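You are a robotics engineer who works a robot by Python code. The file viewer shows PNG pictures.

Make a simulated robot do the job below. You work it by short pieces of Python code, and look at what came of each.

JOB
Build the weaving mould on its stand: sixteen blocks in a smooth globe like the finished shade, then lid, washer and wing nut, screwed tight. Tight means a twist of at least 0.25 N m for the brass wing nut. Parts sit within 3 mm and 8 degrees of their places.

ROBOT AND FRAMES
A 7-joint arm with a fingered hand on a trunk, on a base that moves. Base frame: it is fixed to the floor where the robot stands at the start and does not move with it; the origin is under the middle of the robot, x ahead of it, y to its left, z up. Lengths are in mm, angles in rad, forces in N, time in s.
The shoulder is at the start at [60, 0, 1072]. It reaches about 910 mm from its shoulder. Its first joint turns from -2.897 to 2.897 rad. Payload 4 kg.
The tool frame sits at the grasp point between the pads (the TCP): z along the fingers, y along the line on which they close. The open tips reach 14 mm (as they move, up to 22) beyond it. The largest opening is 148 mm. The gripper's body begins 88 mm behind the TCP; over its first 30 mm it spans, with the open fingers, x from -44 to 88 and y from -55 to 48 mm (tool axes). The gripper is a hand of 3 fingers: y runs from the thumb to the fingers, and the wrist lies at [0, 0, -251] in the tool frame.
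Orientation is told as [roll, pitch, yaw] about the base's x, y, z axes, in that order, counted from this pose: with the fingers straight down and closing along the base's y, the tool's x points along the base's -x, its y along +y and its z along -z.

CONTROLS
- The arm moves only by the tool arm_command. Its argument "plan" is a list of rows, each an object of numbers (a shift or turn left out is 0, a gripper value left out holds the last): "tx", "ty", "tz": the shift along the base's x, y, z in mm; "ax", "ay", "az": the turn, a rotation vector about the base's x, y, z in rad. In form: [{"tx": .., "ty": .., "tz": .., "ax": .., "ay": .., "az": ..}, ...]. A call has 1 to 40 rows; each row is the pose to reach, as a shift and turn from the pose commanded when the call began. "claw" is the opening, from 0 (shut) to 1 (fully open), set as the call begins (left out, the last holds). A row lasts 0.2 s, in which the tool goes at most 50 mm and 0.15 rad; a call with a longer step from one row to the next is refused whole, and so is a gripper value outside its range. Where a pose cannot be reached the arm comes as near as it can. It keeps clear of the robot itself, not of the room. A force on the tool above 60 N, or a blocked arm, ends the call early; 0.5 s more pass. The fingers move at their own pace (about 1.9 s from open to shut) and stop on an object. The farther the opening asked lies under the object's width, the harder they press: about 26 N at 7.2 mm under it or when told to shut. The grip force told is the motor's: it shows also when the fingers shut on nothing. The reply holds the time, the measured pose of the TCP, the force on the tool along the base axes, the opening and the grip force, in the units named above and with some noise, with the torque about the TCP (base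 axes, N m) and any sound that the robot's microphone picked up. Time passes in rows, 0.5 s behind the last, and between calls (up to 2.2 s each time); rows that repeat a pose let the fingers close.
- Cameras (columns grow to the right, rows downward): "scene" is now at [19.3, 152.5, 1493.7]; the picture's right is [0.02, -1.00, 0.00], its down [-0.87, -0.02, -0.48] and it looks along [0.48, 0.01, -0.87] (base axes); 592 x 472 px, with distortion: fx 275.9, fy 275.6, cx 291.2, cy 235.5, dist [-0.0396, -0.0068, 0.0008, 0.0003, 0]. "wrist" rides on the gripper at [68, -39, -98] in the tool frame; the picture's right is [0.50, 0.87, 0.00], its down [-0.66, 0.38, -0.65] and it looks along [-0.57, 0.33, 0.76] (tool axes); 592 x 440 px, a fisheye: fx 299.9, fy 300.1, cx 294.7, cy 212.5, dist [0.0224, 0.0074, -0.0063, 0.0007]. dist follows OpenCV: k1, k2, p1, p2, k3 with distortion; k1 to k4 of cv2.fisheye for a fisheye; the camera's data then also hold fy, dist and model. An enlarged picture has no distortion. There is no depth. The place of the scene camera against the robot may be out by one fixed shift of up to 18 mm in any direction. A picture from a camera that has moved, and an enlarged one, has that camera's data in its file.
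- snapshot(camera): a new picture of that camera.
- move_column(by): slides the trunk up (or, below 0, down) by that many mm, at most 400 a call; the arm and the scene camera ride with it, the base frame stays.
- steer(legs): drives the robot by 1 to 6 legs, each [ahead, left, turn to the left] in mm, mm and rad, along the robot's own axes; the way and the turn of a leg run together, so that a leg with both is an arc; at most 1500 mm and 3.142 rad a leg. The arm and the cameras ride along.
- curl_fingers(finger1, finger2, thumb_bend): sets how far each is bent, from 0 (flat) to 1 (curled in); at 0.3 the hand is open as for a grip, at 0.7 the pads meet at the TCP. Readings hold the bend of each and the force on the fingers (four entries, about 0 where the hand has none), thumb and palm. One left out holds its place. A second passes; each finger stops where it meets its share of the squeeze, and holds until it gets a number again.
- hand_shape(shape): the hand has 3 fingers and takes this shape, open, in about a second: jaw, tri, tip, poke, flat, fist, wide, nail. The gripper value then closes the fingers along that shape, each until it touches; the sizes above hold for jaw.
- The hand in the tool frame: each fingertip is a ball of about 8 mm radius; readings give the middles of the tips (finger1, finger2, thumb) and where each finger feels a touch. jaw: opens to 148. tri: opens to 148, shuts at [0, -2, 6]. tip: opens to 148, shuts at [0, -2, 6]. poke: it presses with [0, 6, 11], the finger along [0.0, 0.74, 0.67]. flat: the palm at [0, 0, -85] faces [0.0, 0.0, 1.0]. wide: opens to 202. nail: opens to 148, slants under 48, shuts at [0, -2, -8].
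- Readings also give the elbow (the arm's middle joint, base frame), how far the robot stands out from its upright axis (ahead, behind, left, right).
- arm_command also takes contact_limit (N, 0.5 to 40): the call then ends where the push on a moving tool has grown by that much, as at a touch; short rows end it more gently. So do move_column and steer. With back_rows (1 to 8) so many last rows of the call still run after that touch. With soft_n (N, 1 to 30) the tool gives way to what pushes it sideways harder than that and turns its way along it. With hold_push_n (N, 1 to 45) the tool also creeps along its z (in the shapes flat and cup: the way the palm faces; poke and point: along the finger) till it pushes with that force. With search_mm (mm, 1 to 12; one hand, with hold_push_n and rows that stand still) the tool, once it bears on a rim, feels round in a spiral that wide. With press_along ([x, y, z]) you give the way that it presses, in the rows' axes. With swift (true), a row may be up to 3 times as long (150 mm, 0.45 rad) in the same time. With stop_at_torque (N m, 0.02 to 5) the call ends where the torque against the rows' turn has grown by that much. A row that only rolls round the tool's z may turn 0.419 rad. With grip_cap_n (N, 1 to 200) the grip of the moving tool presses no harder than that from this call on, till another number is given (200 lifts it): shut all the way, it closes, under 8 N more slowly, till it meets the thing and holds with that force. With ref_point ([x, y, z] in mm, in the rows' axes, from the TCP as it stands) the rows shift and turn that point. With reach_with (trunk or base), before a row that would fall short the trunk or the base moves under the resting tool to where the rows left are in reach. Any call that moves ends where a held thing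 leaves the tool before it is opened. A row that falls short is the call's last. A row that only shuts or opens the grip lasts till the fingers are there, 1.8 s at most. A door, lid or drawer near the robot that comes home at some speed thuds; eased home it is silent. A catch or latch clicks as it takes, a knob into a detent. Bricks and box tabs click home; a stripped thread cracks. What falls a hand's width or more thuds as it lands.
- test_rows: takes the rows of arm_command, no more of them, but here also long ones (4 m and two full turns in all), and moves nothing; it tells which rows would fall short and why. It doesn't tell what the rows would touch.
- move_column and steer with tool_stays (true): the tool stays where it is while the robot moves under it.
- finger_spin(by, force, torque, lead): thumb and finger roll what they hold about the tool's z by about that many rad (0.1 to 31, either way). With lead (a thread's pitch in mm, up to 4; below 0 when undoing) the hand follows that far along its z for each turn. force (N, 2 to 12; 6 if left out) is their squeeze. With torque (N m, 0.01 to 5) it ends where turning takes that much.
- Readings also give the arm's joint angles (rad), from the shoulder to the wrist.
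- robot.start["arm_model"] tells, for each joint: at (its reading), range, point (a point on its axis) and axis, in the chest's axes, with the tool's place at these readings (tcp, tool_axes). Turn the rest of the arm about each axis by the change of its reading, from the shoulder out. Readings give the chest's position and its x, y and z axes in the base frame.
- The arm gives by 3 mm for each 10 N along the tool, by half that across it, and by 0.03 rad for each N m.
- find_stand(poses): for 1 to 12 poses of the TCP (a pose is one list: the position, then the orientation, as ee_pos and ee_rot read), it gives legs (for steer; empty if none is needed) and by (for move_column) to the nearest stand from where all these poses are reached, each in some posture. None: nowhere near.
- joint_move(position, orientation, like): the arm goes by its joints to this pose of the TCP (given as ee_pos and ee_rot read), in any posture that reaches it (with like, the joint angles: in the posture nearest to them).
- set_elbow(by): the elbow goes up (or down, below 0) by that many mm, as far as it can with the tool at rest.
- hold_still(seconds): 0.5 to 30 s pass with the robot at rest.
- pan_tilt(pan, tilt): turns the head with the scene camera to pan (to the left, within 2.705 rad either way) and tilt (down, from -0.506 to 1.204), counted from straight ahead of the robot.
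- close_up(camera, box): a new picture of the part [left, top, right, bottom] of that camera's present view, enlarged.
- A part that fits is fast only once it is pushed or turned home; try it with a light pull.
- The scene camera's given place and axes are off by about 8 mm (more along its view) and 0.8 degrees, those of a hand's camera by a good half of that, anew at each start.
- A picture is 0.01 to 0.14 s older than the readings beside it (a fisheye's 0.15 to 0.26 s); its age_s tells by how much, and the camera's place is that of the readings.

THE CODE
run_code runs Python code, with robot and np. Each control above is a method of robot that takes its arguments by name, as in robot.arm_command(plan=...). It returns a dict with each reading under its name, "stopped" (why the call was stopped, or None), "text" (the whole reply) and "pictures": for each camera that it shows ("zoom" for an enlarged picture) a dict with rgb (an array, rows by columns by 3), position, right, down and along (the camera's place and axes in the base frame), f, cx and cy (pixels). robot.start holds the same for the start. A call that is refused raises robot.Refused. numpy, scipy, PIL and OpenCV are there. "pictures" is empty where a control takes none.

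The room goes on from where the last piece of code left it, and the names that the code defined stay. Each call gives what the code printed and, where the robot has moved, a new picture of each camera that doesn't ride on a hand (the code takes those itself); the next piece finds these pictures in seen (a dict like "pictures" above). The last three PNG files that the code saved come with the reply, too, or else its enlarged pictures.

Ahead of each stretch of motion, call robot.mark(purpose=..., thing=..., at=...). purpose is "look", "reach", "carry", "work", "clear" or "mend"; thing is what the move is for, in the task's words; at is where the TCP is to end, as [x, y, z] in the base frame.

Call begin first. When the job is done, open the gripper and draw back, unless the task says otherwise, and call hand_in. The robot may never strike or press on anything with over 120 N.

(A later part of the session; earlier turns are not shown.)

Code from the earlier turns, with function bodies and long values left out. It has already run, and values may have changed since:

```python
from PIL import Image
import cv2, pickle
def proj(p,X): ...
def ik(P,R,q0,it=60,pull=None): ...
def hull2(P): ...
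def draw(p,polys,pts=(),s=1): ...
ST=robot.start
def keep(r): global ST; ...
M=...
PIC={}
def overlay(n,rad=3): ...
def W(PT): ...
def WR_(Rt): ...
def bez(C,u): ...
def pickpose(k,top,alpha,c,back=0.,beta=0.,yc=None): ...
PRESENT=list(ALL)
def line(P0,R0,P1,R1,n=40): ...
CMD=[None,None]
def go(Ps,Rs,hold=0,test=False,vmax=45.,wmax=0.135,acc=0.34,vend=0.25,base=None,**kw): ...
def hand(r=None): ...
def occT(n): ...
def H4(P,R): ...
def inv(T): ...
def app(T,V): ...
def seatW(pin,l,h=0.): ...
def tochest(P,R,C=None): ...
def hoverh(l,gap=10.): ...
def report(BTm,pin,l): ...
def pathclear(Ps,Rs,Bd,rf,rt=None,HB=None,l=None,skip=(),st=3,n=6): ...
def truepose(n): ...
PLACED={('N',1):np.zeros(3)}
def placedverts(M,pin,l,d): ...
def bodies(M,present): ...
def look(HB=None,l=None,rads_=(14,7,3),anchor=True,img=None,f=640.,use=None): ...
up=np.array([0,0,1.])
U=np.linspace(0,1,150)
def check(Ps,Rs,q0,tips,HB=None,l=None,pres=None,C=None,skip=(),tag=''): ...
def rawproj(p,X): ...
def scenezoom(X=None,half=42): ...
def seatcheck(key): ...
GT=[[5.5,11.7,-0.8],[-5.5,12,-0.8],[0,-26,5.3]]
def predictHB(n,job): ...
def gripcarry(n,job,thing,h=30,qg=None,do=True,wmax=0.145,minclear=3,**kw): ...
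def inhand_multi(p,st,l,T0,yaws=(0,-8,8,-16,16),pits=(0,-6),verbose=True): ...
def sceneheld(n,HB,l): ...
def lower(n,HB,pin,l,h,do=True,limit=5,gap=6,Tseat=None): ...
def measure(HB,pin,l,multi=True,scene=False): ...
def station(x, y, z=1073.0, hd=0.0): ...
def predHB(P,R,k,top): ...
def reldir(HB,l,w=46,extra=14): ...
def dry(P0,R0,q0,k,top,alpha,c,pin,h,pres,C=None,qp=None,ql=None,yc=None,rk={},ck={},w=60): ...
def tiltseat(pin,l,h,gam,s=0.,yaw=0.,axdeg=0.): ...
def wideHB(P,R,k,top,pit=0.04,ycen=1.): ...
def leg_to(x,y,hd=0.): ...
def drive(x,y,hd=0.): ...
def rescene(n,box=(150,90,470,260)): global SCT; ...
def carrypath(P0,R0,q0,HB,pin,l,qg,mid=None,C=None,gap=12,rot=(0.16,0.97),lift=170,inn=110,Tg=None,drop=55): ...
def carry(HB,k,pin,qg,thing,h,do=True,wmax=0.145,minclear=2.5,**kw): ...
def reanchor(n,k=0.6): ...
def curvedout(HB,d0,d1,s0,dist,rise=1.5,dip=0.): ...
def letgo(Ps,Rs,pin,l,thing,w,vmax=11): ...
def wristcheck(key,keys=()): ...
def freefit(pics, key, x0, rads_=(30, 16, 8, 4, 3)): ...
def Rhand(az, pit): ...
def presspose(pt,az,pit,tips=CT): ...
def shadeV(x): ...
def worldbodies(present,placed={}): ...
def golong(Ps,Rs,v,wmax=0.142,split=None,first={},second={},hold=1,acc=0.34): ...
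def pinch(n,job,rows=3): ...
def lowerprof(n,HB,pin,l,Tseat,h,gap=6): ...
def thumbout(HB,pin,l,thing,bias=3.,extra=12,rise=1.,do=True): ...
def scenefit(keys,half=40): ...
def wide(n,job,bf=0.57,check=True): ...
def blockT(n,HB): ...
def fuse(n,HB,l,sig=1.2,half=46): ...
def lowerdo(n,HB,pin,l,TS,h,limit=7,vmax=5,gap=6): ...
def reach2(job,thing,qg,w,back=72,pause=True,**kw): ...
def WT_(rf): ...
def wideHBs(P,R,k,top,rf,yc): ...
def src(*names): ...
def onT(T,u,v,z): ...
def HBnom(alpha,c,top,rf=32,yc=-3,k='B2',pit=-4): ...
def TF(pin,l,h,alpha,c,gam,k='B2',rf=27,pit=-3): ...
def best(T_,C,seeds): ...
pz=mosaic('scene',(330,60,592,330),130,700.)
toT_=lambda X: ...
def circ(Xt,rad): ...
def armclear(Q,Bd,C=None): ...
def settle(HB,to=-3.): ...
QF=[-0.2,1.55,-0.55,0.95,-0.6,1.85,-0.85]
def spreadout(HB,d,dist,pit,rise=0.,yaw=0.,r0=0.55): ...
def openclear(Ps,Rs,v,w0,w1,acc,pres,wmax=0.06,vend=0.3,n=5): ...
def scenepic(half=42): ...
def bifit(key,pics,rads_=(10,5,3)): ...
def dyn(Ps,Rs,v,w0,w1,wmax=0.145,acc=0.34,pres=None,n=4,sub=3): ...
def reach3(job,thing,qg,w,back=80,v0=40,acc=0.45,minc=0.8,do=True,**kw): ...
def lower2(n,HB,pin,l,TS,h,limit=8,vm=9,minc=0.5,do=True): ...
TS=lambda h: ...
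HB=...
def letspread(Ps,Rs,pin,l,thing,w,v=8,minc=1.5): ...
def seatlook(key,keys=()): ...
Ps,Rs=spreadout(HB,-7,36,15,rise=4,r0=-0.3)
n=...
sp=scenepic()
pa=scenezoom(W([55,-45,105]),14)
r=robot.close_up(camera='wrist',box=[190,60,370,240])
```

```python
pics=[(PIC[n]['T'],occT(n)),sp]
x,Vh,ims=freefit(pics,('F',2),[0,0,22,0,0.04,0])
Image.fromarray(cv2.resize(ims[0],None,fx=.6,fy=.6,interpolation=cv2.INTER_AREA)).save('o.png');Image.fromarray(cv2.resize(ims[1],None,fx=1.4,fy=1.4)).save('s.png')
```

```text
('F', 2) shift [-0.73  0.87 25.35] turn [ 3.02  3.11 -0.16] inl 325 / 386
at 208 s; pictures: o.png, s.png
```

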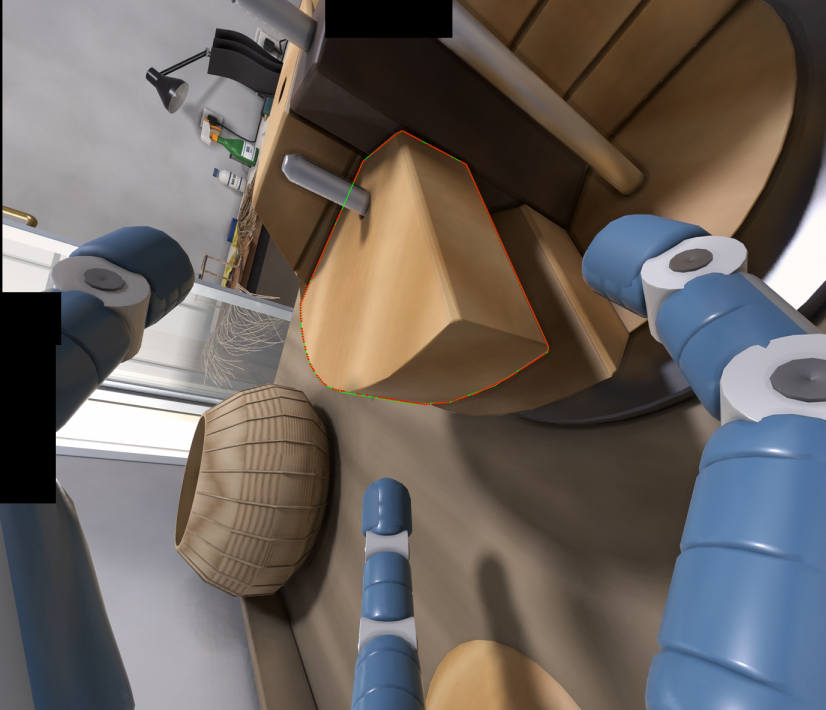

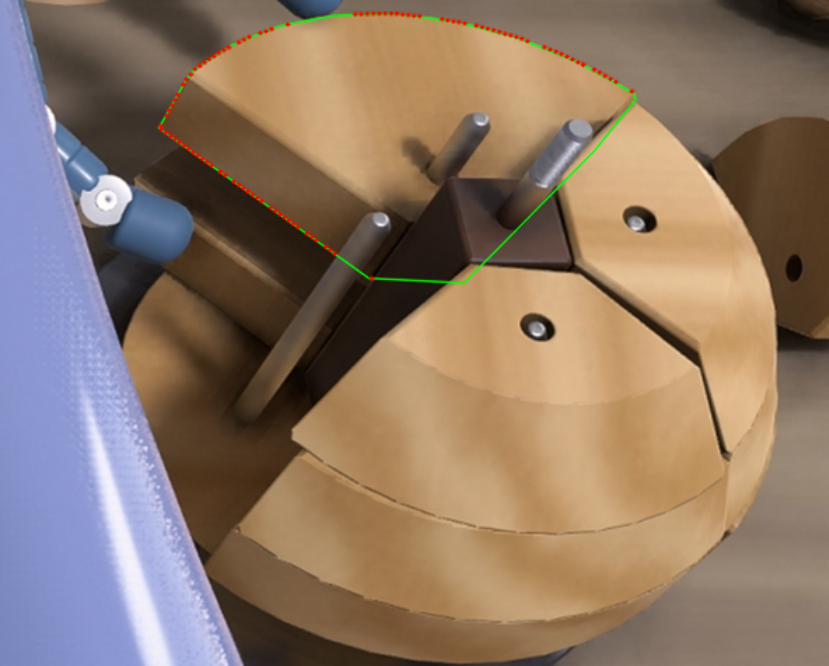

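```python
reanchor(n,0.9)
S2=seatW('F',2,0);t1=np.array(ST['fingertips'][0]);Rp=Rhand(56,24)
def tipat(pt,R=Rp,t=t1): return pt-R@t
pa_=app(S2,[38,14+25.4+1+8+7,13]);pb_=app(S2,[38,14+8-1.5,13])
Pa=tipat(pa_);Pb=tipat(pb_);P0,R0=CMD
Rs=line(P0,R0,Pa,Rp,len(U))[1];t0=P0+R0@t1
Tp=bez([t0,t0+up*55,(t0+pa_)/2+up*45,pa_+up*12,pa_],U);Ps=np.array([x-R@t1 for x,R in zip(Tp,Rs)])
Bd=worldbodies(PRESENT);Bd['F2s']=np.array([W(v) for v in Vh])
print(pathclear(Ps,Rs,Bd,ST['fingertips']))
a,b=line(Pa,Rp,Pb,Rp,20);q=check(Ps,Rs,ST['joint angles'],ST['fingertips']);check(a,b,q,ST['fingertips'])
t=go(Ps,Rs,vmax=24,hold=1,test=True);print(t[0],t[1][:50])
if t[1].startswith('every row') and pathclear(Ps,Rs,Bd,ST['fingertips'])[0][1][0]>3:
    robot.mark(purpose='mend',thing='block (second layer, far pin) cocked on its pin',at=list(map(float,Pb)))
    go(Ps,Rs,vmax=24,hold=1);n=look(anchor=False,use=[k for k in bodies(M,PRESENT) if k!='F2s']);print(app(inv(S2)@truepose(n),ST['fingertips'][0]))
```

```text
[('F2s', (2.7, 'h15', 0.3)), ('pinF', (5.4, 'h15', 0.99)), ('F1s', (10.6, 'h15', 0.0)), ('post', (13.8, 'h15', 0.98)), ('pinL', (27.1, 'h15', 0.62)), ('stud', (30.3, 'h15', 0.9))]
 rows 5 ik 0.0 margin 0.24 q [-0.11  1.12 -0.32  1.16 -0.67  1.56 -0.85] arm [('wall', 99), ('B2', 104), ('trunk', 254)]
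     [('pinF', (5.4, 'h15', 0.99)), ('F2s', (6.2, 'h15', 0.1)), ('F1s', (10.6, 'h15', 0.0)), ('post', (13.8, 'h15', 0.98)), ('pinL', (27.1, 'h15', 0.62))]
 rows 3 ik 0.0 margin 0.44 q [-0.1   1.19 -0.31  1.13 -0.66  1.54 -0.81] arm [('wall', 119), ('B1', 138), ('trunk', 282)]
     [('F2s', (-1.7, 'h15', 0.95)), ('pinF', (5.4, 'h15', 0.95)), ('post', (13.8, 'h15', 0.95)), ('F1s', (26.3, 'h15', 0.95)), ('pinL', (28.7, 'h14', 0.95))]
8 every row is in reach
fingertips at the last pose,
at 208 s; pictures: scene
```

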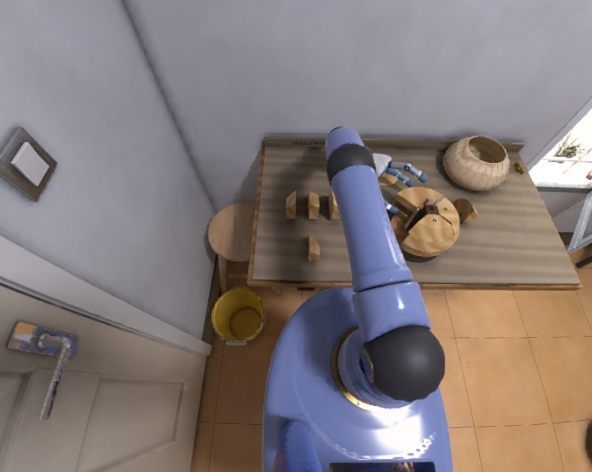

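```python
Tp=bez([t0,t0+up*65-S2[:3,2]*6,(t0+pa_)/2+up*50-S2[:3,2]*6,pa_+up*12,pa_],U);Ps=np.array([x-R@t1 for x,R in zip(Tp,Rs)])
print(pathclear(Ps,Rs,Bd,ST['fingertips']))
t=go(Ps,Rs,vmax=24,hold=1,test=True)
if t[1].startswith('every row') and pathclear(Ps,Rs,Bd,ST['fingertips'])[0][1][0]>3:
    robot.mark(purpose='mend',thing='block (second layer, far pin) cocked on its pin',at=list(map(float,Pb)))
    go(Ps,Rs,vmax=24,hold=1);n=look(anchor=False,use=[k for k in bodies(M,PRESENT) if k!='F2s']);print(app(inv(S2)@truepose(n),ST['fingertips'][0]))
```

```text
[('pinF', (5.4, 'h15', 0.99)), ('F2s', (6.9, 'h15', 0.99)), ('F1s', (10.6, 'h15', 0.0)), ('post', (13.8, 'h15', 0.98)), ('pinL', (25.1, 'h15', 0.64)), ('stud', (30.2, 'h15', 0.9))]
rows 8 stopped None t 209.4 err [0.78 0.53 2.1 ] [-0.15 -0.07 -0.06] F [0.9, 0.2, -0.1] M [0.02, 0.0, 0.01] q [-0.108, 1.117, -0.325, 1.157, -0.675, 1.566, -0.848] {}
W50 fit [  0.38 399.  ] pic-cmd [0.85 0.52 1.54] [-0.45 -0.08  0.18] pic-read [ 0.07 -0.   -0.55] [-0.3  -0.01  0.24]
[39.48 56.09 13.98]
at 209 s; pictures: scene, o.png
```

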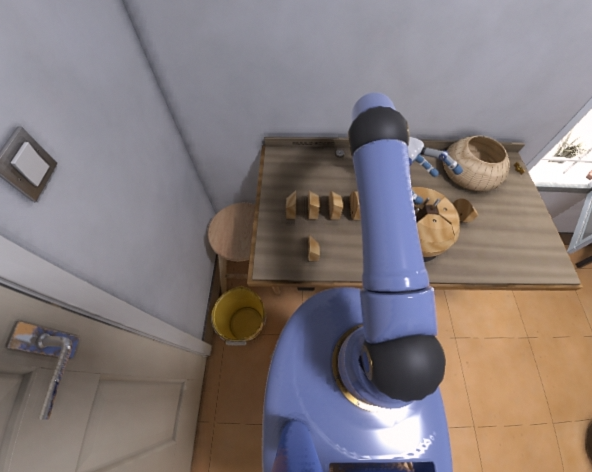

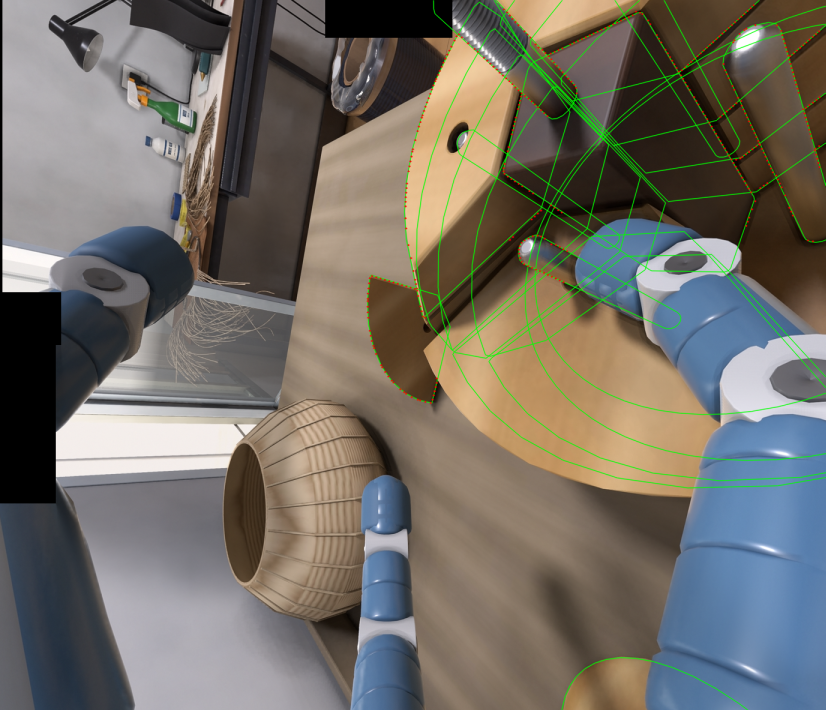

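```python
reanchor(n,0.9);Pb=tipat(app(S2,[38,14+8-0.5,13]),t=np.array(ST['fingertips'][0]))
a,b=line(*CMD,Pb,Rp,20)
r=go(a,b,vmax=5,acc=0.6,vend=0.5,hold=1,contact_limit=8);hand()
n=seatlook(('F',2),[('F',1),('R',4),('R',3)]);print(app(inv(S2)@truepose(n),ST['fingertips'][0]))
```

```text
rows 9 stopped None t 211.7 err [-0.66  1.94 -0.68] [ 0.23  0.16 -0.12] F [0.5, -0.1, 1.1] M [0.07, 0.08, -0.04] q [-0.099, 1.18, -0.311, 1.143, -0.661, 1.534, -0.815] {}
{'width': 115.8, 'grip_force': 0.0, 'bend': [0.39, 0.38, 0.38], 'finger forces': [2.0, 0.1, 0.0, 0.1, 0.1, 0.0], 'fingertips': [[57.3, 30.5, 6.1], [-58.4, 33.2, 5.7], [0.7, -66.0, 5.8]], 'touch': [[58.1, 37.0, 14.1], None, None]}
W51 fit [  0.45 419.  ] pic-cmd [-0.05  0.68 -1.52] [0.23 0.05 0.08] pic-read [ 0.61 -1.26 -0.84] [-0.   -0.11  0.19]
('F', 2) shift [ 0.1 -1. ] yaw 1.2 up -0.4 n [168, 46] med 0.42
('F', 1) not seen
('R', 4) shift [0.6 0.3] yaw -1.5 up 0.1 n [159, 49] med 0.26
('R', 3) shift [ 0.9 -0. ] yaw 1.0 up -0.0 n [74, 21] med 0.16
[37.24 22.92 12.71]
at 212 s; pictures: scene, o.png, s.png
```

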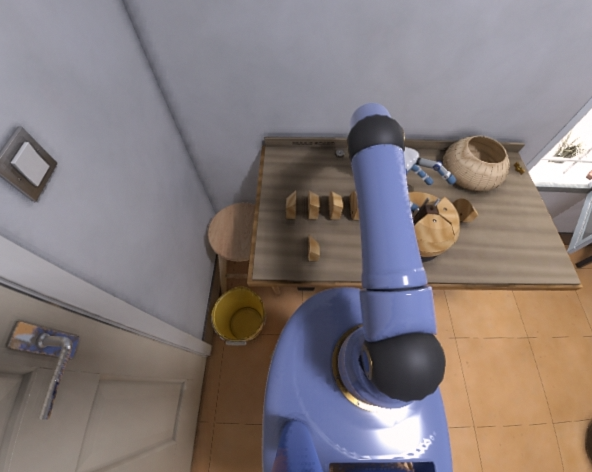

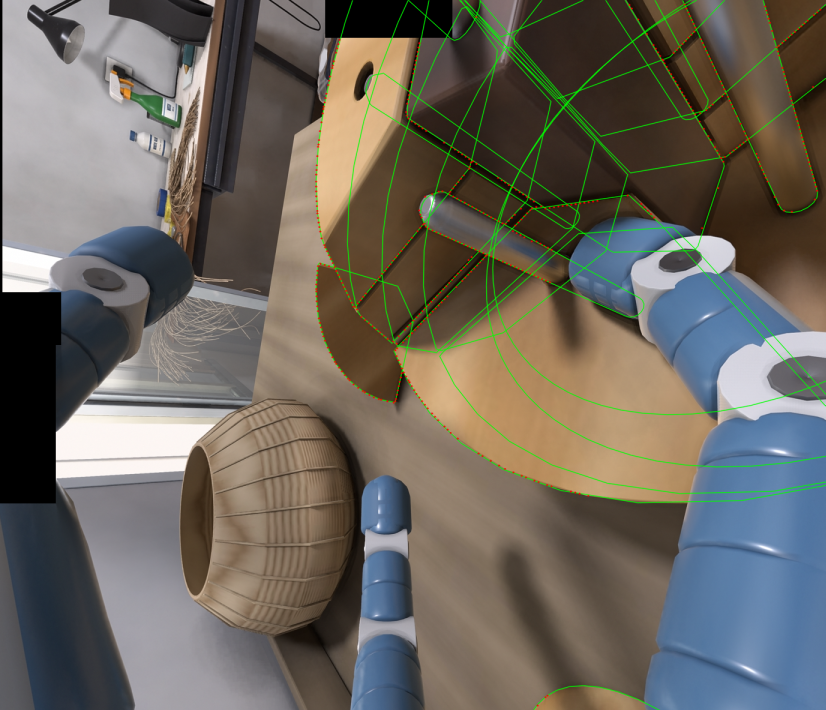

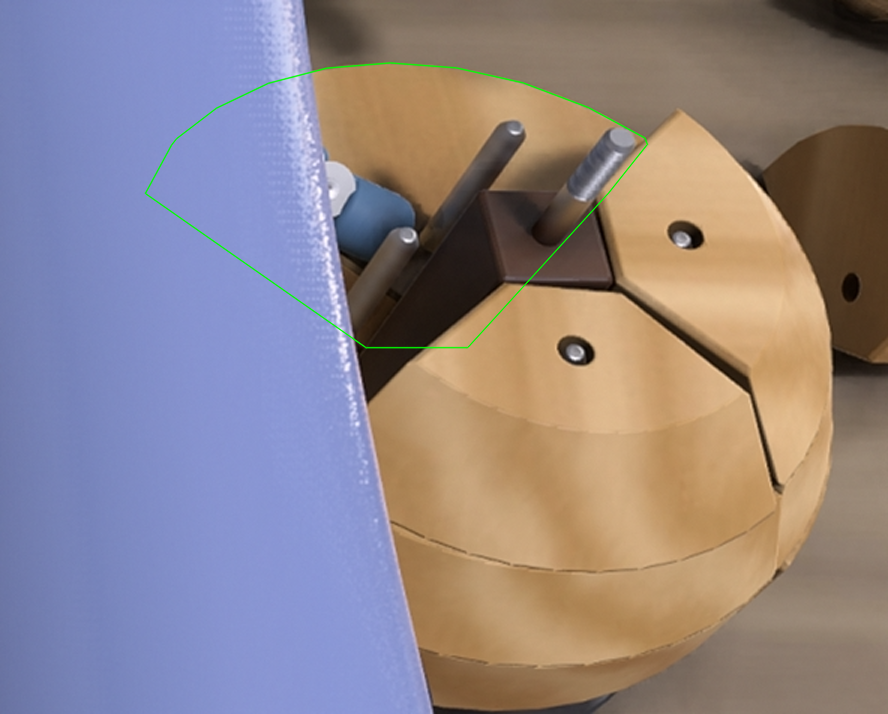

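```python
reanchor(n,0.8)
Bd=worldbodies(PRESENT)
for k in('B3','B2'):
 for al,c,yc,w in((101,(47,52),-6,60),(101,(48,57),-6,60),(101,(48,57),-7,56),(101,(48,55),-8,52),(96,(50,55),-7,56),(106,(52,55),-7,56),(106,(46,58),-7,56)):
    P,R=pickpose(k,-1,al,c,0,0,yc);print(k,al,c,yc,w,[(a,b[0],b[1]) for a,b in pathclear([P],[R],Bd,w/2+8,n=3)])
Image.fromarray(cv2.resize(pz['rgb'],None,fx=.1,fy=.1)).save('s.png')
```

```text
B3 101 (47, 52) -6 60 [('B2', -5.4, 'h38'), ('B3', 2.8, 'h31'), ('B4', 11.7, 'h9')]
B3 101 (48, 57) -6 60 [('B2', -3.0, 'h39'), ('B3', 2.8, 'h15'), ('B4', 11.4, 'h8')]
B3 101 (48, 57) -7 56 [('B2', -1.6, 'h39'), ('B3', 2.8, 'h31'), ('B4', 10.5, 'h8')]
B3 101 (48, 55) -8 52 [('B2', -1.1, 'h38'), ('B3', 2.8, 'h31'), ('B4', 9.6, 'h8')]
B3 96 (50, 55) -7 56 [('B2', -1.4, 'h39'), ('B3', 2.8, 'h31'), ('B4', 8.6, 'h5')]
B3 106 (52, 55) -7 56 [('B2', -2.7, 'h38'), ('B3', 2.8, 'h15'), ('B4', 9.8, 'h7')]
B3 106 (46, 58) -7 56 [('B2', -2.5, 'h39'), ('B3', 2.8, 'h15'), ('B4', 11.7, 'h9')]
B2 101 (47, 52) -6 60 [('B1', -5.4, 'h38'), ('B2', 2.8, 'h31'), ('B3', 11.8, 'h9')]
B2 101 (48, 57) -6 60 [('B1', -3.0, 'h39'), ('B2', 2.8, 'h15'), ('B3', 11.6, 'h8')]
B2 101 (48, 57) -7 56 [('B1', -1.6, 'h39'), ('B2', 2.8, 'h31'), ('B3', 10.7, 'h8')]
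B2 101 (48, 55) -8 52 [('B1', -1.1, 'h38'), ('B2', 2.8, 'h31'), ('B3', 9.9, 'h8')]
B2 96 (50, 55) -7 56 [('B1', -1.4, 'h39'), ('B2', 2.8, 'h31'), ('B3', 9.6, 'h7')]
B2 106 (52, 55) -7 56 [('B1', -2.7, 'h38'), ('B2', 2.8, 'h15'), ('B3', 10.1, 'h7')]
B2 106 (46, 58) -7 56 [('B1', -2.6, 'h39'), ('B2', 2.8, 'h15'), ('B3', 11.9, 'h9')]
at 212 s; pictures: s.png
```

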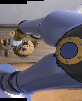

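```python
job=dict(k='B3',top=-1,alpha=101,c=(48,55),pin='F',yc=-8)
qB=[-0.3,0.7,0,1.9,-0.2,0.5,-1.2]
kw=dict(beta=-3.,out=up*110+WR_(np.eye(3))@[25,30,0],mid=W([90,200,250]),app_=120,rot=(0.06,0.75))
reach3(job,'block (third layer, far pin)',qB,52,do=False,**kw)
P1,R1=pickpose('B3',-1,101,job['c'],0,-3.,-8);HBx=predHB(P1,R1,'B3',-1);pres=[k for k in PRESENT if k!='B3']
q,_=ik(*tochest(P1,R1),qB)
a,b=carrypath(P1,R1,q,HBx,'F',3,QF,Tg=tiltseat('F',3,hoverh(3,13),1,0,1,55),lift=150,inn=60,drop=45,mid=W([90,190,250]),rot=(0.14,0.97))
q=check(a,b,q,GT,HBx,3,pres=pres,skip=('table',),tag='carry')
Tb=tiltseat('F',3,26,2.5,0,0,55)@inv(HBx);a,b=line(a[-1],b[-1],Tb[:3,3],Tb[:3,:3],20);q=check(a,b,q,GT,pres=pres,tag='lower')
old=list(CMD);CMD[:]=[a[-1],b[-1]]
for yaw,pit in((0,10),(8,10),(12,6)):
    a,b=spreadout(HBx,36,46,pit,rise=1,yaw=yaw);check(a,b,q,[GT[0],GT[1],[0,-42,6]],pres=pres,tag='out')
CMD[:]=old
Image.fromarray(cv2.resize(pz['rgb'],None,fx=.1,fy=.1)).save('s.png')
```

```text
reach rows 16 ik 0.0 margin 0.35 q [-0.26  0.64  0.04  1.94 -0.32  0.41 -0.99] arm [('wall', 113), ('B1', 137), ('trunk', 266)]
     [('B2', (1.5, 'h39', 0.99)), ('B3', (2.3, 'h15', 0.86)), ('B4', (7.8, 'h6', 0.99)), ('pinF', (8.3, 'h14', 0.0)), ('F2s', (12.7, 'h10', 0.0))]
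[('B2', (1.5, 'h39', 3.4)), ('B3', (2.3, 'h15', 2.7)), ('pinF', (3.7, 'h15', 0.1)), ('F2s', (5.5, 'h15', 0.1)), ('B4', (7.8, 'h6', 3.4))]
15 every row is in reach
fingertips at the last pose, as now be
carry rows 18 ik 0.0 margin 0.18 q [-0.26  1.43 -0.52  0.98 -0.74  1.82 -0.87] arm [('B2', 87), ('B1', 90), ('trunk', 246)]
     [('B2', (3.8, 'h38', 0.0)), ('B4', (5.3, 'h5', 0.0)), ('R4s', (11.2, 'blk', 0.99)), ('stud', (11.3, 'blk', 0.99)), ('post', (11.4, 'blk', 0.99))]
lower rows 3 ik 0.0 margin 0.16 q [-0.22  1.53 -0.5   0.86 -0.7   1.84 -0.85] arm [('table', 63), ('B2', 65), ('trunk', 233)]
     [('F2s', (-6.0, 'h5', 0.95)), ('F1s', (22.0, 'h5', 0.95)), ('pinF', (24.6, 'h12', 0.15)), ('B1', (27.7, 'h72', 0.95)), ('post', (39.7, 'h10', 0.0))]
out rows 4 ik 0.0 margin 0.07 q [-0.13  1.6  -0.47  0.49 -0.67  1.93 -1.01] arm [('table', 61), ('B2', 64), ('trunk', 232)]
     [('F2s', (-6.0, 'h5', 0.0)), ('F1s', (22.0, 'h5', 0.0)), ('pinF', (24.9, 'h13', 0.0)), ('B1', (27.7, 'h72', 0.0)), ('post', (40.3, 'h10', 0.0))]
out rows 4 ik 0.0 margin 0.16 q [-0.24  1.44 -0.46  0.87 -0.71  1.69 -0.9 ] arm [('table', 61), ('B2', 64), ('trunk', 232)]
     [('F2s', (-6.0, 'h5', 0.0)), ('F1s', (22.0, 'h5', 0.0)), ('pinF', (24.9, 'h13', 0.0)), ('B1', (27.7, 'h72', 0.0)), ('post', (40.3, 'h10', 0.0))]
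out rows 4 ik 0.0 margin 0.16 q [-0.28  1.44 -0.48  0.95 -0.76  1.65 -0.86] arm [('table', 61), ('B2', 64), ('trunk', 232)]
     [('F2s', (-6.0, 'h5', 0.0)), ('F1s', (22.0, 'h5', 0.0)), ('pinF', (24.9, 'h13', 0.0)), ('B1', (27.7, 'h72', 0.0)), ('post', (40.3, 'h10', 0.0))]
at 212 s; pictures: scene, s.png
```

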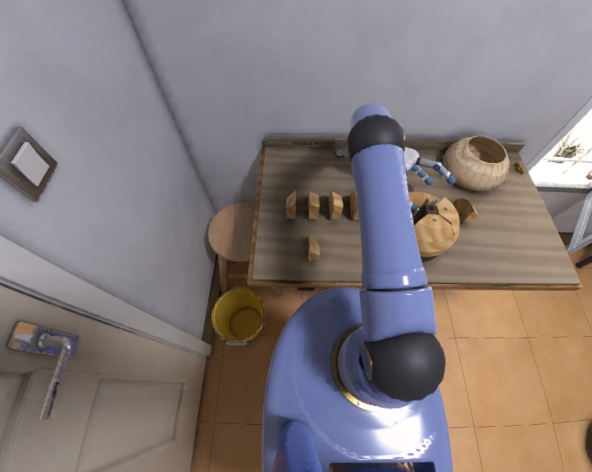

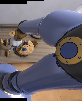

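```python
n=reach3(job,'block (third layer, far pin)',qB,52,**kw)
```

```text
reach rows 16 ik 0.0 margin 0.35 q [-0.26  0.64  0.04  1.94 -0.32  0.41 -0.99] arm [('wall', 113), ('B1', 137), ('trunk', 266)]
     [('B2', (1.5, 'h39', 0.99)), ('B3', (2.3, 'h15', 0.86)), ('B4', (7.8, 'h6', 0.99)), ('pinF', (8.3, 'h14', 0.0)), ('F2s', (12.7, 'h10', 0.0))]
[('B2', (1.5, 'h39', 3.4)), ('B3', (2.3, 'h15', 2.7)), ('pinF', (3.7, 'h15', 0.1)), ('F2s', (5.5, 'h15', 0.1)), ('B4', (7.8, 'h6', 3.4))]
15 every row is in reach
fingertips at the last pose, as now be
rows 15 stopped None t 214.8 err [-0.89 -0.93 -0.49] [ 0.37  0.22 -0.  ] F [-0.3, -0.1, 0.6] M [0.0, 0.03, 0.02] q [-0.194, 0.431, 0.106, 1.979, -0.264, 0.579, -1.059] {}
W52 fit [  0.25 406.  ] pic-cmd [-1.11 -2.6   3.66] [0.35 0.12 0.02] pic-read [-0.21 -1.67  4.15] [-0.02 -0.1   0.02]
rows 8 stopped None t 216.7 err [ 0.44  2.8  -3.95] [-0.08  0.16  0.02] F [-0.2, -0.4, -0.2] M [0.02, -0.02, 0.0] q [-0.255, 0.648, 0.044, 1.936, -0.337, 0.414, -0.97] {}
W53 fit [  0.19 216.  ] pic-cmd [ 0.32  2.34 -3.94] [0.14 0.05 0.02] pic-read [-0.12 -0.46  0.01] [ 0.22 -0.11 -0.01]
[array([ 43.5, -26.4,  21.1]), array([ 55.8, -27.2,  77.8]), array([52. , 24.5, 48.3])]
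at 217 s; pictures: scene, o.png
```

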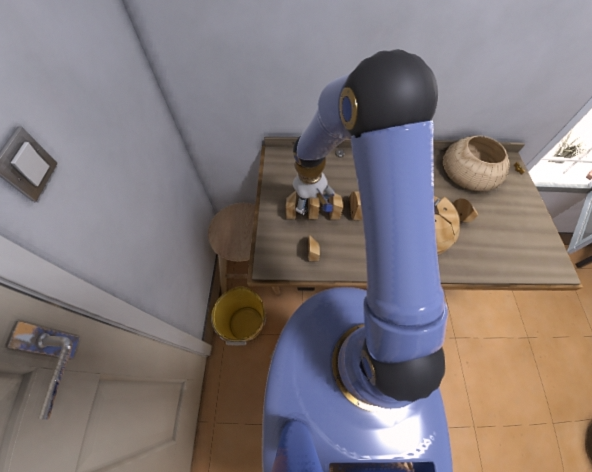

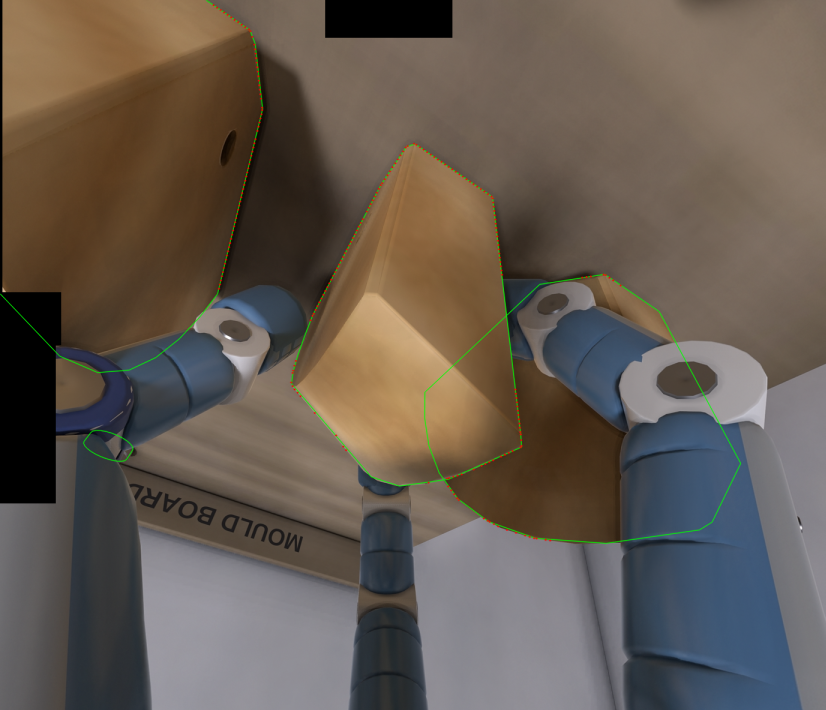

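```python
HB=pinch(n,job)
TS=lambda h:tiltseat('F',3,h,1.5,0.,1.2,56)
ck=dict(Tg=TS(hoverh(3,12)),lift=150,inn=60,drop=45,mid=W([90,190,250]),rot=(0.16,0.97))
carry(HB,'B3','F',QF,'block (third layer, far pin)',30,do=False,**ck)
```

```text
{'width': 31.2, 'grip_force': 25.9, 'bend': [0.71, 0.71, 0.59], 'finger forces': [19.8, 20.9, 0.0, 0.0, 27.8, 0.0], 'fingertips': [[7.5, 9.5, 0.8], [-5.1, 10.3, 1.8], [0.0, -28.5, 5.4]], 'touch': [[4.0, 7.0, 4.3], [-3.0, 6.7, 4.1], [0.7, -23.4, 5.2]]}
inhand 180 / 200 shift [ 0.31 -1.71 -2.05] turn (pitch,yaw,roll) [-0.44 -2.31 -0.9 ]
(np.float64(-4.4), np.float64(-1.1)) [array([ 51.4, -19.1,  41.9]), array([ 52.2, -19.6,  54.5]), array([50.8, 19.3, 48.9])]
carry rows 19 ik 0.0 margin 0.12 q [-0.19  1.42 -0.4   0.94 -0.82  1.89 -0.82] arm [('B1', 89), ('B2', 93), ('trunk', 248)]
     [('B2', (2.9, 'h38', 0.0)), ('B4', (5.2, 'h5', 0.0)), ('R4s', (10.1, 'blk', 0.99)), ('post', (10.3, 'blk', 0.99)), ('stud', (11.3, 'blk', 0.99))]
20 every row is in reach
fingertips at the last pose, as now bent (base frame): [[659.0, 101.0, 903.0], True
at 218 s; pictures: scene, w.png
```

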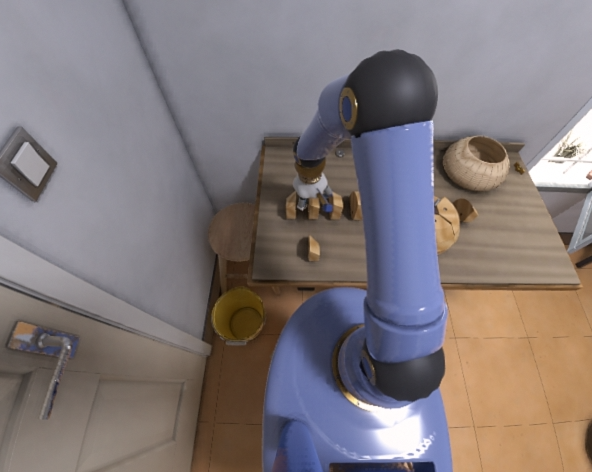

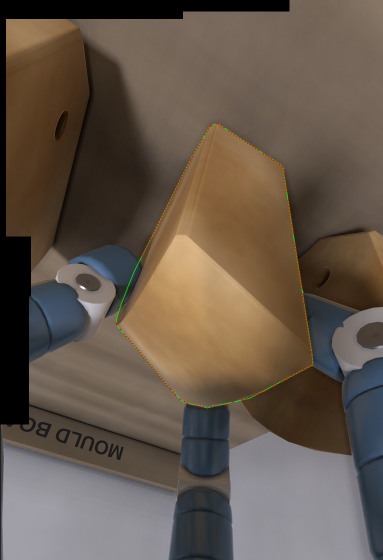

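```python
ok=carry(HB,'B3','F',QF,'block (third layer, far pin)',30,**ck)
if ok:
    n,HB=measure(HB,'F',3,multi=True);fuse(n,HB,3);report(blockT(n,HB),'F',3)
    for h,g in((31,3),(29,4),(27,5),(29,5)):
        T_=tiltseat('F',3,h,g,0.3,0,54)@inv(HB);print(h,g,pathclear([T_[:3,3]],[T_[:3,:3]],worldbodies(PRESENT),ST['fingertips'],n=2))
```

```text
carry rows 19 ik 0.0 margin 0.12 q [-0.19  1.42 -0.4   0.94 -0.82  1.89 -0.82] arm [('B1', 89), ('B2', 93), ('trunk', 248)]
     [('B2', (2.9, 'h38', 0.0)), ('B4', (5.2, 'h5', 0.0)), ('R4s', (10.1, 'blk', 0.99)), ('post', (10.3, 'blk', 0.99)), ('stud', (11.3, 'blk', 0.99))]
20 every row is in reach
fingertips at the last pose, as now bent (base frame): [[659.0, 101.0, 903.0], True
rows 20 stopped None t 222.6 err [-0.03  0.92 -0.02] [-0.37 -0.17 -0.09] F [-0.1, 0.2, -1.5] M [0.01, -0.03, 0.02] q [-0.194, 1.435, -0.426, 0.934, -0.805, 1.887, -0.826] {}
{'width': 31.9, 'grip_force': 25.4, 'bend': [0.7, 0.71, 0.58], 'finger forces': [19.0, 20.3, 0.1, 0.0, 33.6, 0.0], 'fingertips': [[7.4, 8.4, 2.3], [-5.5, 8.7, 1.8], [0.2, -29.4, 5.9]], 'touch': [[6.9, 3.0, 5.1], [-3.8, 3.7, 4.4], [0.2, -24.7, 4.5]]}
inhand 178 / 203 shift [-0.05 -1.86  1.14] turn (pitch,yaw,roll) [ 3.34 -0.51 -0.66]
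W54 fit [  0.45 359.  ] pic-cmd [ 0.59 -0.21  0.63] [ 0.   -0.27 -0.15] pic-read [ 0.62 -1.13  0.65] pitch (np.float64(-1.1), np.float64(-1.7)) tips [array([ 52.3, -19.8,  42.1]), array([ 54.6, -19.7,  54.8]), array([50.3, 18.3, 48.5])]
hole offset [-0.71 -1.98 69.76] turn [-1.15  1.4   1.45]
fuse shift [-0.15  0.51 -1.62] turn [-0.08 -0.02  0.06] cam [-0.    0.01 -0.01] pts 52 191 med 0.12
hole offset [-0.85 -1.51 68.14] turn [-1.24  1.38  1.51]
31 3 [('F2s', (-1.2, 'h5', 0.0)), ('pinF', (20.1, 'h14', 0.0))]
29 4 [('F2s', (-2.0, 'h5', 0.0)), ('pinF', (20.2, 'h14', 0.0))]
27 5 [('F2s', (-2.8, 'h5', 0.0)), ('pinF', (20.3, 'h14', 0.0))]
29 5 [('F2s', (-0.8, 'h5', 0.0)), ('pinF', (20.3, 'h14', 0.0))]
at 223 s; pictures: scene, o.png, s.png
```

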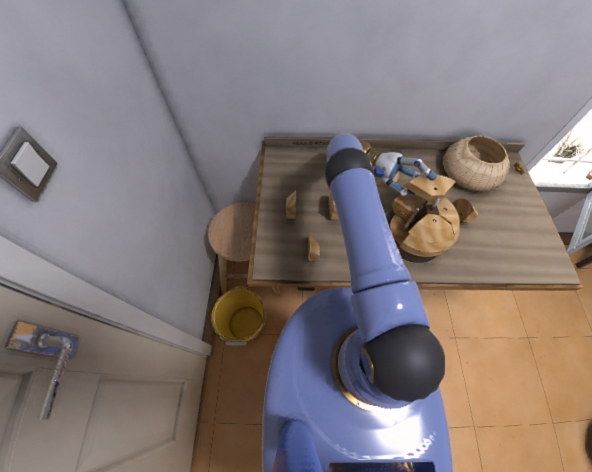

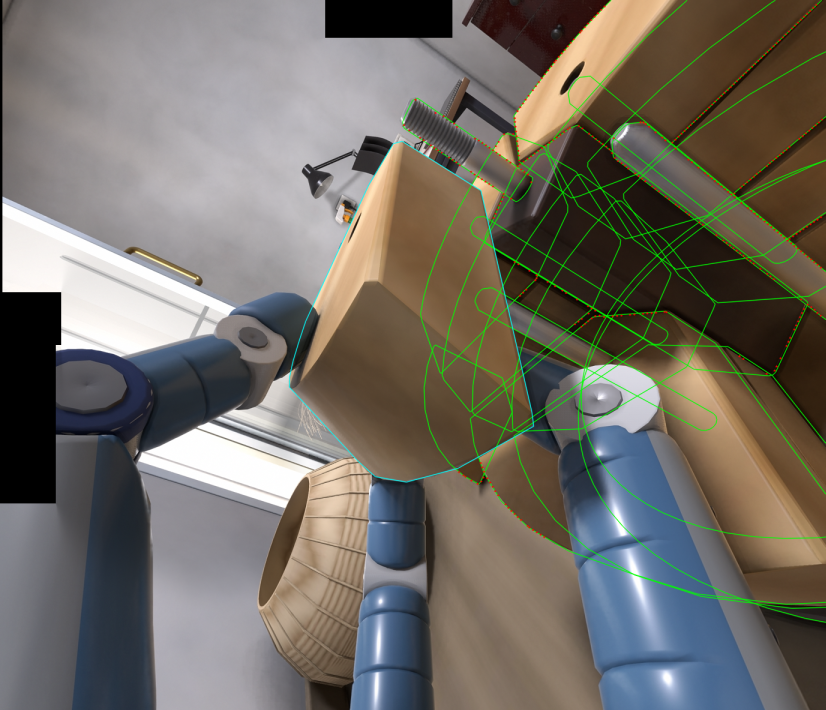

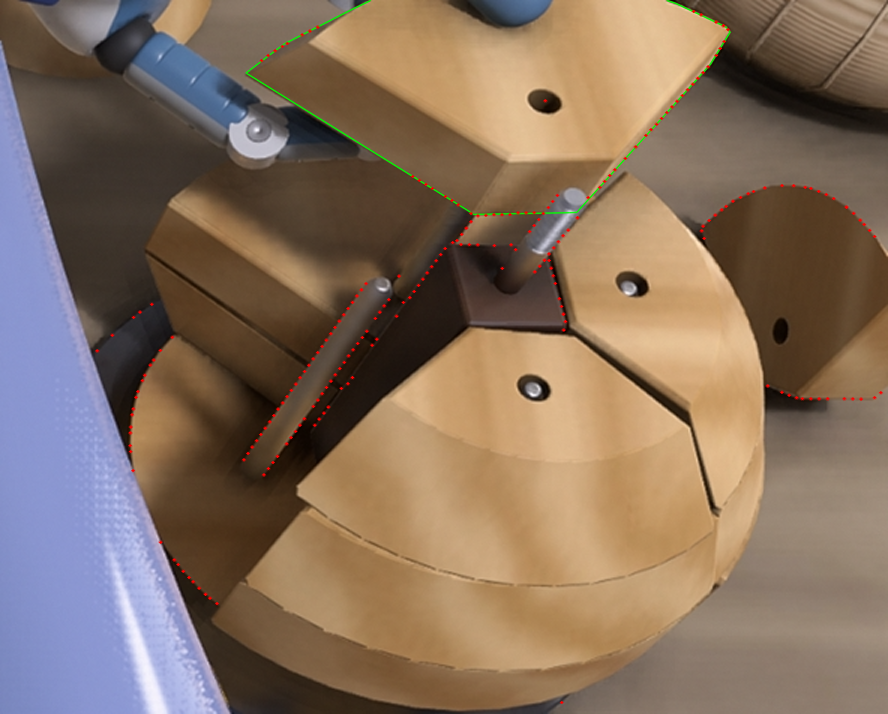

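```python
TS=lambda h:tiltseat('F',3,h,np.interp(h,[31,55],[4,2]),0.4,np.interp(h,[31,45,60],[0.8,1.4,1.4]),54)
r=lower2(n,HB,'F',3,TS,31,limit=7,vm=7,minc=-1)
if r:
    n,HB=measure(HB,'F',3,multi=False)
    Ps,Rs=spreadout(HB,38,50,8,rise=1,yaw=9);check(Ps,Rs,ST['joint angles'],[*ST['fingertips'][:2],[0,-42,6]],tag='out')
    print([app(inv(seatW('F',3))@H4(Ps[-1],Rs[-1]),t).round() for t in ST['fingertips']])
```

```text
lower rows 3 ik 0.0 margin 0.13 q [-0.17  1.46 -0.39  0.89 -0.75  1.85 -0.79] arm [('B1', 83), ('table', 84), ('trunk', 243)]
     [('F2s', (1.1, 'h5', 0.99)), ('pinF', (18.3, 'h13', 0.0)), ('F1s', (29.1, 'h5', 0.99)), ('post', (35.3, 'h10', 0.0)), ('B1', (39.0, 'h61', 0.99))]
10 every row is in reach
fingertips at the  ('F2s', (1.1, 'h5', 0.99))
rows 10 stopped None t 224.8 err [-1.24  0.86  0.53] [0.06 0.23 0.08] F [1.0, 0.1, -1.0] M [0.03, -0.02, -0.03] q [-0.169, 1.457, -0.384, 0.89, -0.749, 1.848, -0.794] {}
{'width': 31.9, 'grip_force': 25.8, 'bend': [0.7, 0.71, 0.58], 'finger forces': [18.5, 20.2, 0.1, 0.1, 33.7, 0.0], 'fingertips': [[7.4, 8.4, 2.3], [-5.5, 8.7, 1.8], [0.2, -29.4, 5.9]], 'touch': [[7.0, 3.0, 4.5], [-3.3, 3.1, 5.2], [-0.4, -24.7, 4.7]]}
inhand 159 / 191 shift [ 0.11 -0.04 -0.06] turn (pitch,yaw,roll) [ 0.22 -0.06 -0.32]
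W55 fit [  0.43 419.  ] pic-cmd [ 0.26  1.53 -1.02] [-0.48 -0.04  0.45] pic-read [ 1.5   0.67 -1.55] pitch (np.float64(-0.9), np.float64(-2.1)) tips [array([ 52.3, -19.8,  42.3]), array([ 54.6, -19.7,  55. ]), array([50.1, 18.2, 48.5])]
hole offset [ 0.51  0.84 31.49] turn [ 2.91 -1.6   1.43]
out rows 4 ik 0.0 margin 0.16 q [-0.18  1.4  -0.35  0.87 -0.78  1.71 -0.85] arm [('B1', 83), ('table', 84), ('trunk', 243)]
     [('F2s', (1.1, 'h5', 0.0)), ('pinF', (19.8, 'h14', 0.0)), ('F1s', (29.1, 'h5', 0.0)), ('post', (38.5, 'h11', 0.0)), ('B1', (39.0, 'h61', 0.0))]
[array([90., 15., 72.]), array([95., 15., 84.]), array([82., 52., 81.])]
at 225 s; pictures: scene, o.png
```

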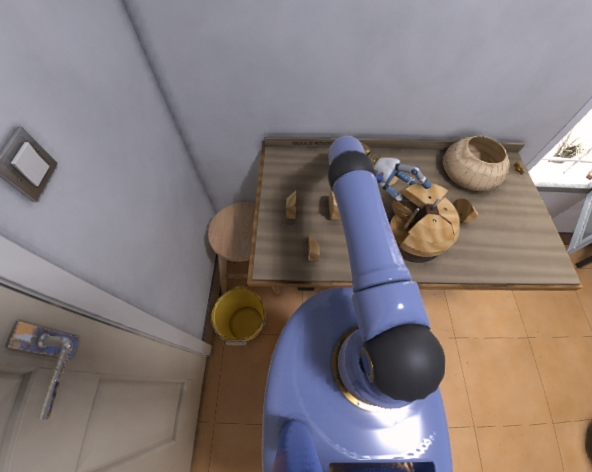

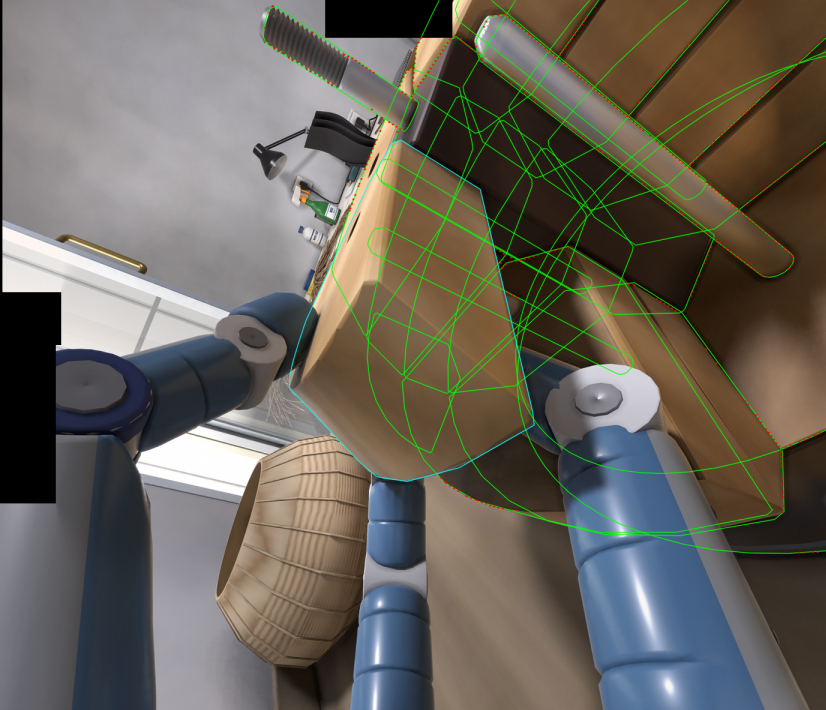

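```python
def letthumb(Ps,Rs,pin,l,thing,bf,bt,v=16,minc=-1):
    tp=[*ST['fingertips'][:2],[0,-42,6]];cl=pathclear(Ps,Rs,worldbodies(PRESENT),tp,n=3)
    t=go(Ps,Rs,vmax=v,wmax=0.08,acc=0.3,vend=0.4,hold=1,test=True);print(t[0],t[1][:30],cl)
    if t[1].startswith('every row') and cl[0][1][0]>minc:
        robot.mark(purpose='clear',thing=thing,at=list(map(float,Ps[-1])))
        r=keep(robot.curl_fingers(finger1=bf[0],finger2=bf[1],thumb_bend=bt));hand()
        go(Ps,Rs,vmax=v,wmax=0.08,acc=0.3,vend=0.4,hold=1);PLACED[pin,l]=np.zeros(3);PRESENT.append((pin,l));return True
Ps,Rs=spreadout(HB,41,52,8,rise=1,yaw=9)
if letthumb(Ps,Rs,'F',3,'block (third layer, far pin)',(0.68,0.68),0.51): n=seatlook(('F',3),[('F',2),('R',4),('R',3)])
```

```text
7 every row is in reach
fingerti [('F2s', (1.1, 'h5', 0.0)), ('pinF', (19.8, 'h14', 0.0)), ('F1s', (29.1, 'h5', 0.0))]
{'width': 39.6, 'grip_force': 1.3, 'bend': [0.65, 0.67, 0.52], 'finger forces': [2.6, 0.9, 0.0, 0.0, 0.0, 0.0], 'fingertips': [[19.1, 9.8, 1.4], [-10.3, 13.0, 3.7], [-0.5, -41.1, 5.7]], 'touch': [[18.0, 4.4, 1.9], [-10.1, 5.3, 4.2], None]}
rows 7 stopped stopped in row 6: the held thing left the tool; the commanded pose is now the measured one t 228.3 err [-15.36  -4.3    0.35] [-3.09  0.66 -3.56] F [6.9, 2.3, -2.3] M [0.02, -0.16, -0.1] q [-0.175, 1.44, -0.37, 0.833, -0.771, 1.78, -0.846] {}
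W56 fit [  0.39 242.  ] pic-cmd [ 0.76  1.45 -3.82] [-0.58  0.6   0.77] pic-read [ 0.76  1.45 -3.82] [-0.58  0.6   0.77]
('F', 3) shift [ 1.  -0.6] yaw 2.0 up -0.3 n [132, 38] med 0.1
('F', 2) shift [-0.3 -0.1] yaw 0.9 up -0.3 n [47, 44] med 0.34
('R', 4) shift [ 0.7 -0. ] yaw -1.1 up -0.0 n [54, 45] med 0.61
('R', 3) shift [ 0.1 -0. ] yaw 3.7 up 0.0 n [17] med 0.51
at 228 s; pictures: scene, o.png, s.png
```

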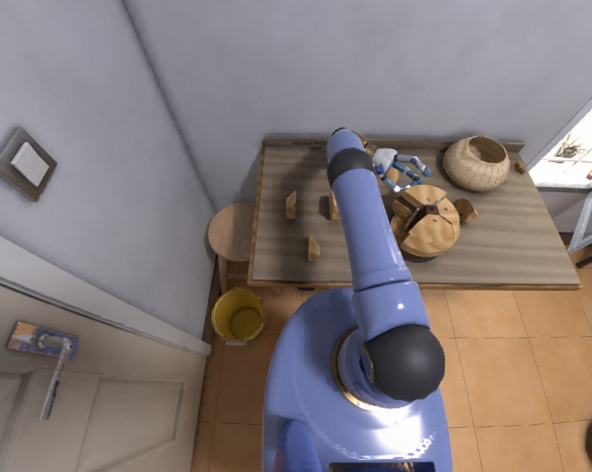

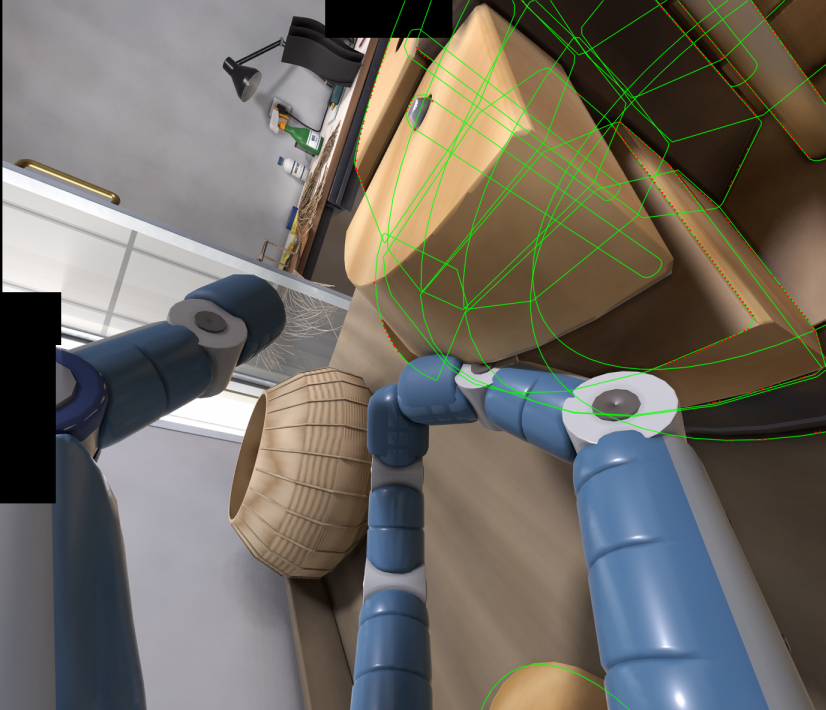

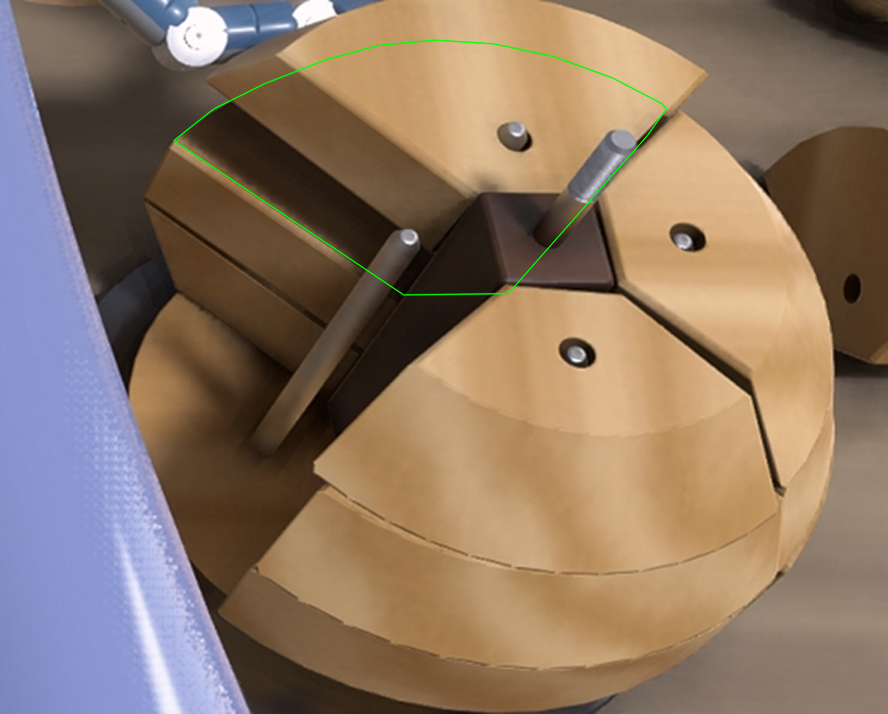

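```python
hand();r=robot.snapshot(camera='wrist');print({k:r[k] for k in r if k in('wrist_force','moment','finger forces','fingertips','touch','ee_pos','time_s','bend')});print(ST['ee_pos'])
PLACED['F',3]=np.zeros(3);PLACED['R',3]=np.array([0.4,0,0.017])
pics=[(PIC[n]['T'],occT(n)),scenepic(46)]
x,Vh,ims=freefit(pics,('F',3),[0,0,23,0,-0.04,0.02])
print([app(inv(seatW('F',3))@truepose(n),t).round(1) for t in ST['fingertips']])
Image.fromarray(cv2.resize(ims[0],None,fx=.6,fy=.6,interpolation=cv2.INTER_AREA)).save('o.png');Image.fromarray(cv2.resize(ims[1],None,fx=1.4,fy=1.4)).save('s.png')
```

```text
{'width': 37.5, 'grip_force': 4.3, 'bend': [0.72, 0.68, 0.52], 'finger forces': [7.7, 0.0, 0.1, 0.0, 0.0, 0.0], 'fingertips': [[4.7, 11.2, -3.7], [-9.7, 9.9, 2.8], [-0.5, -41.1, 5.7]], 'touch': [[18.5, 11.7, -5.6], None, None]}
{}
[698.9, 112.7, 881.1]
('F', 3) shift [-0.7   0.5  21.72] turn [2.33 0.08 0.59] inl 295 / 344
[array([87.1, 10. , 64.9]), array([84.5, 10.7, 80.5]), array([73.1, 60.8, 73.2])]
at 228 s; pictures: o.png, s.png
```

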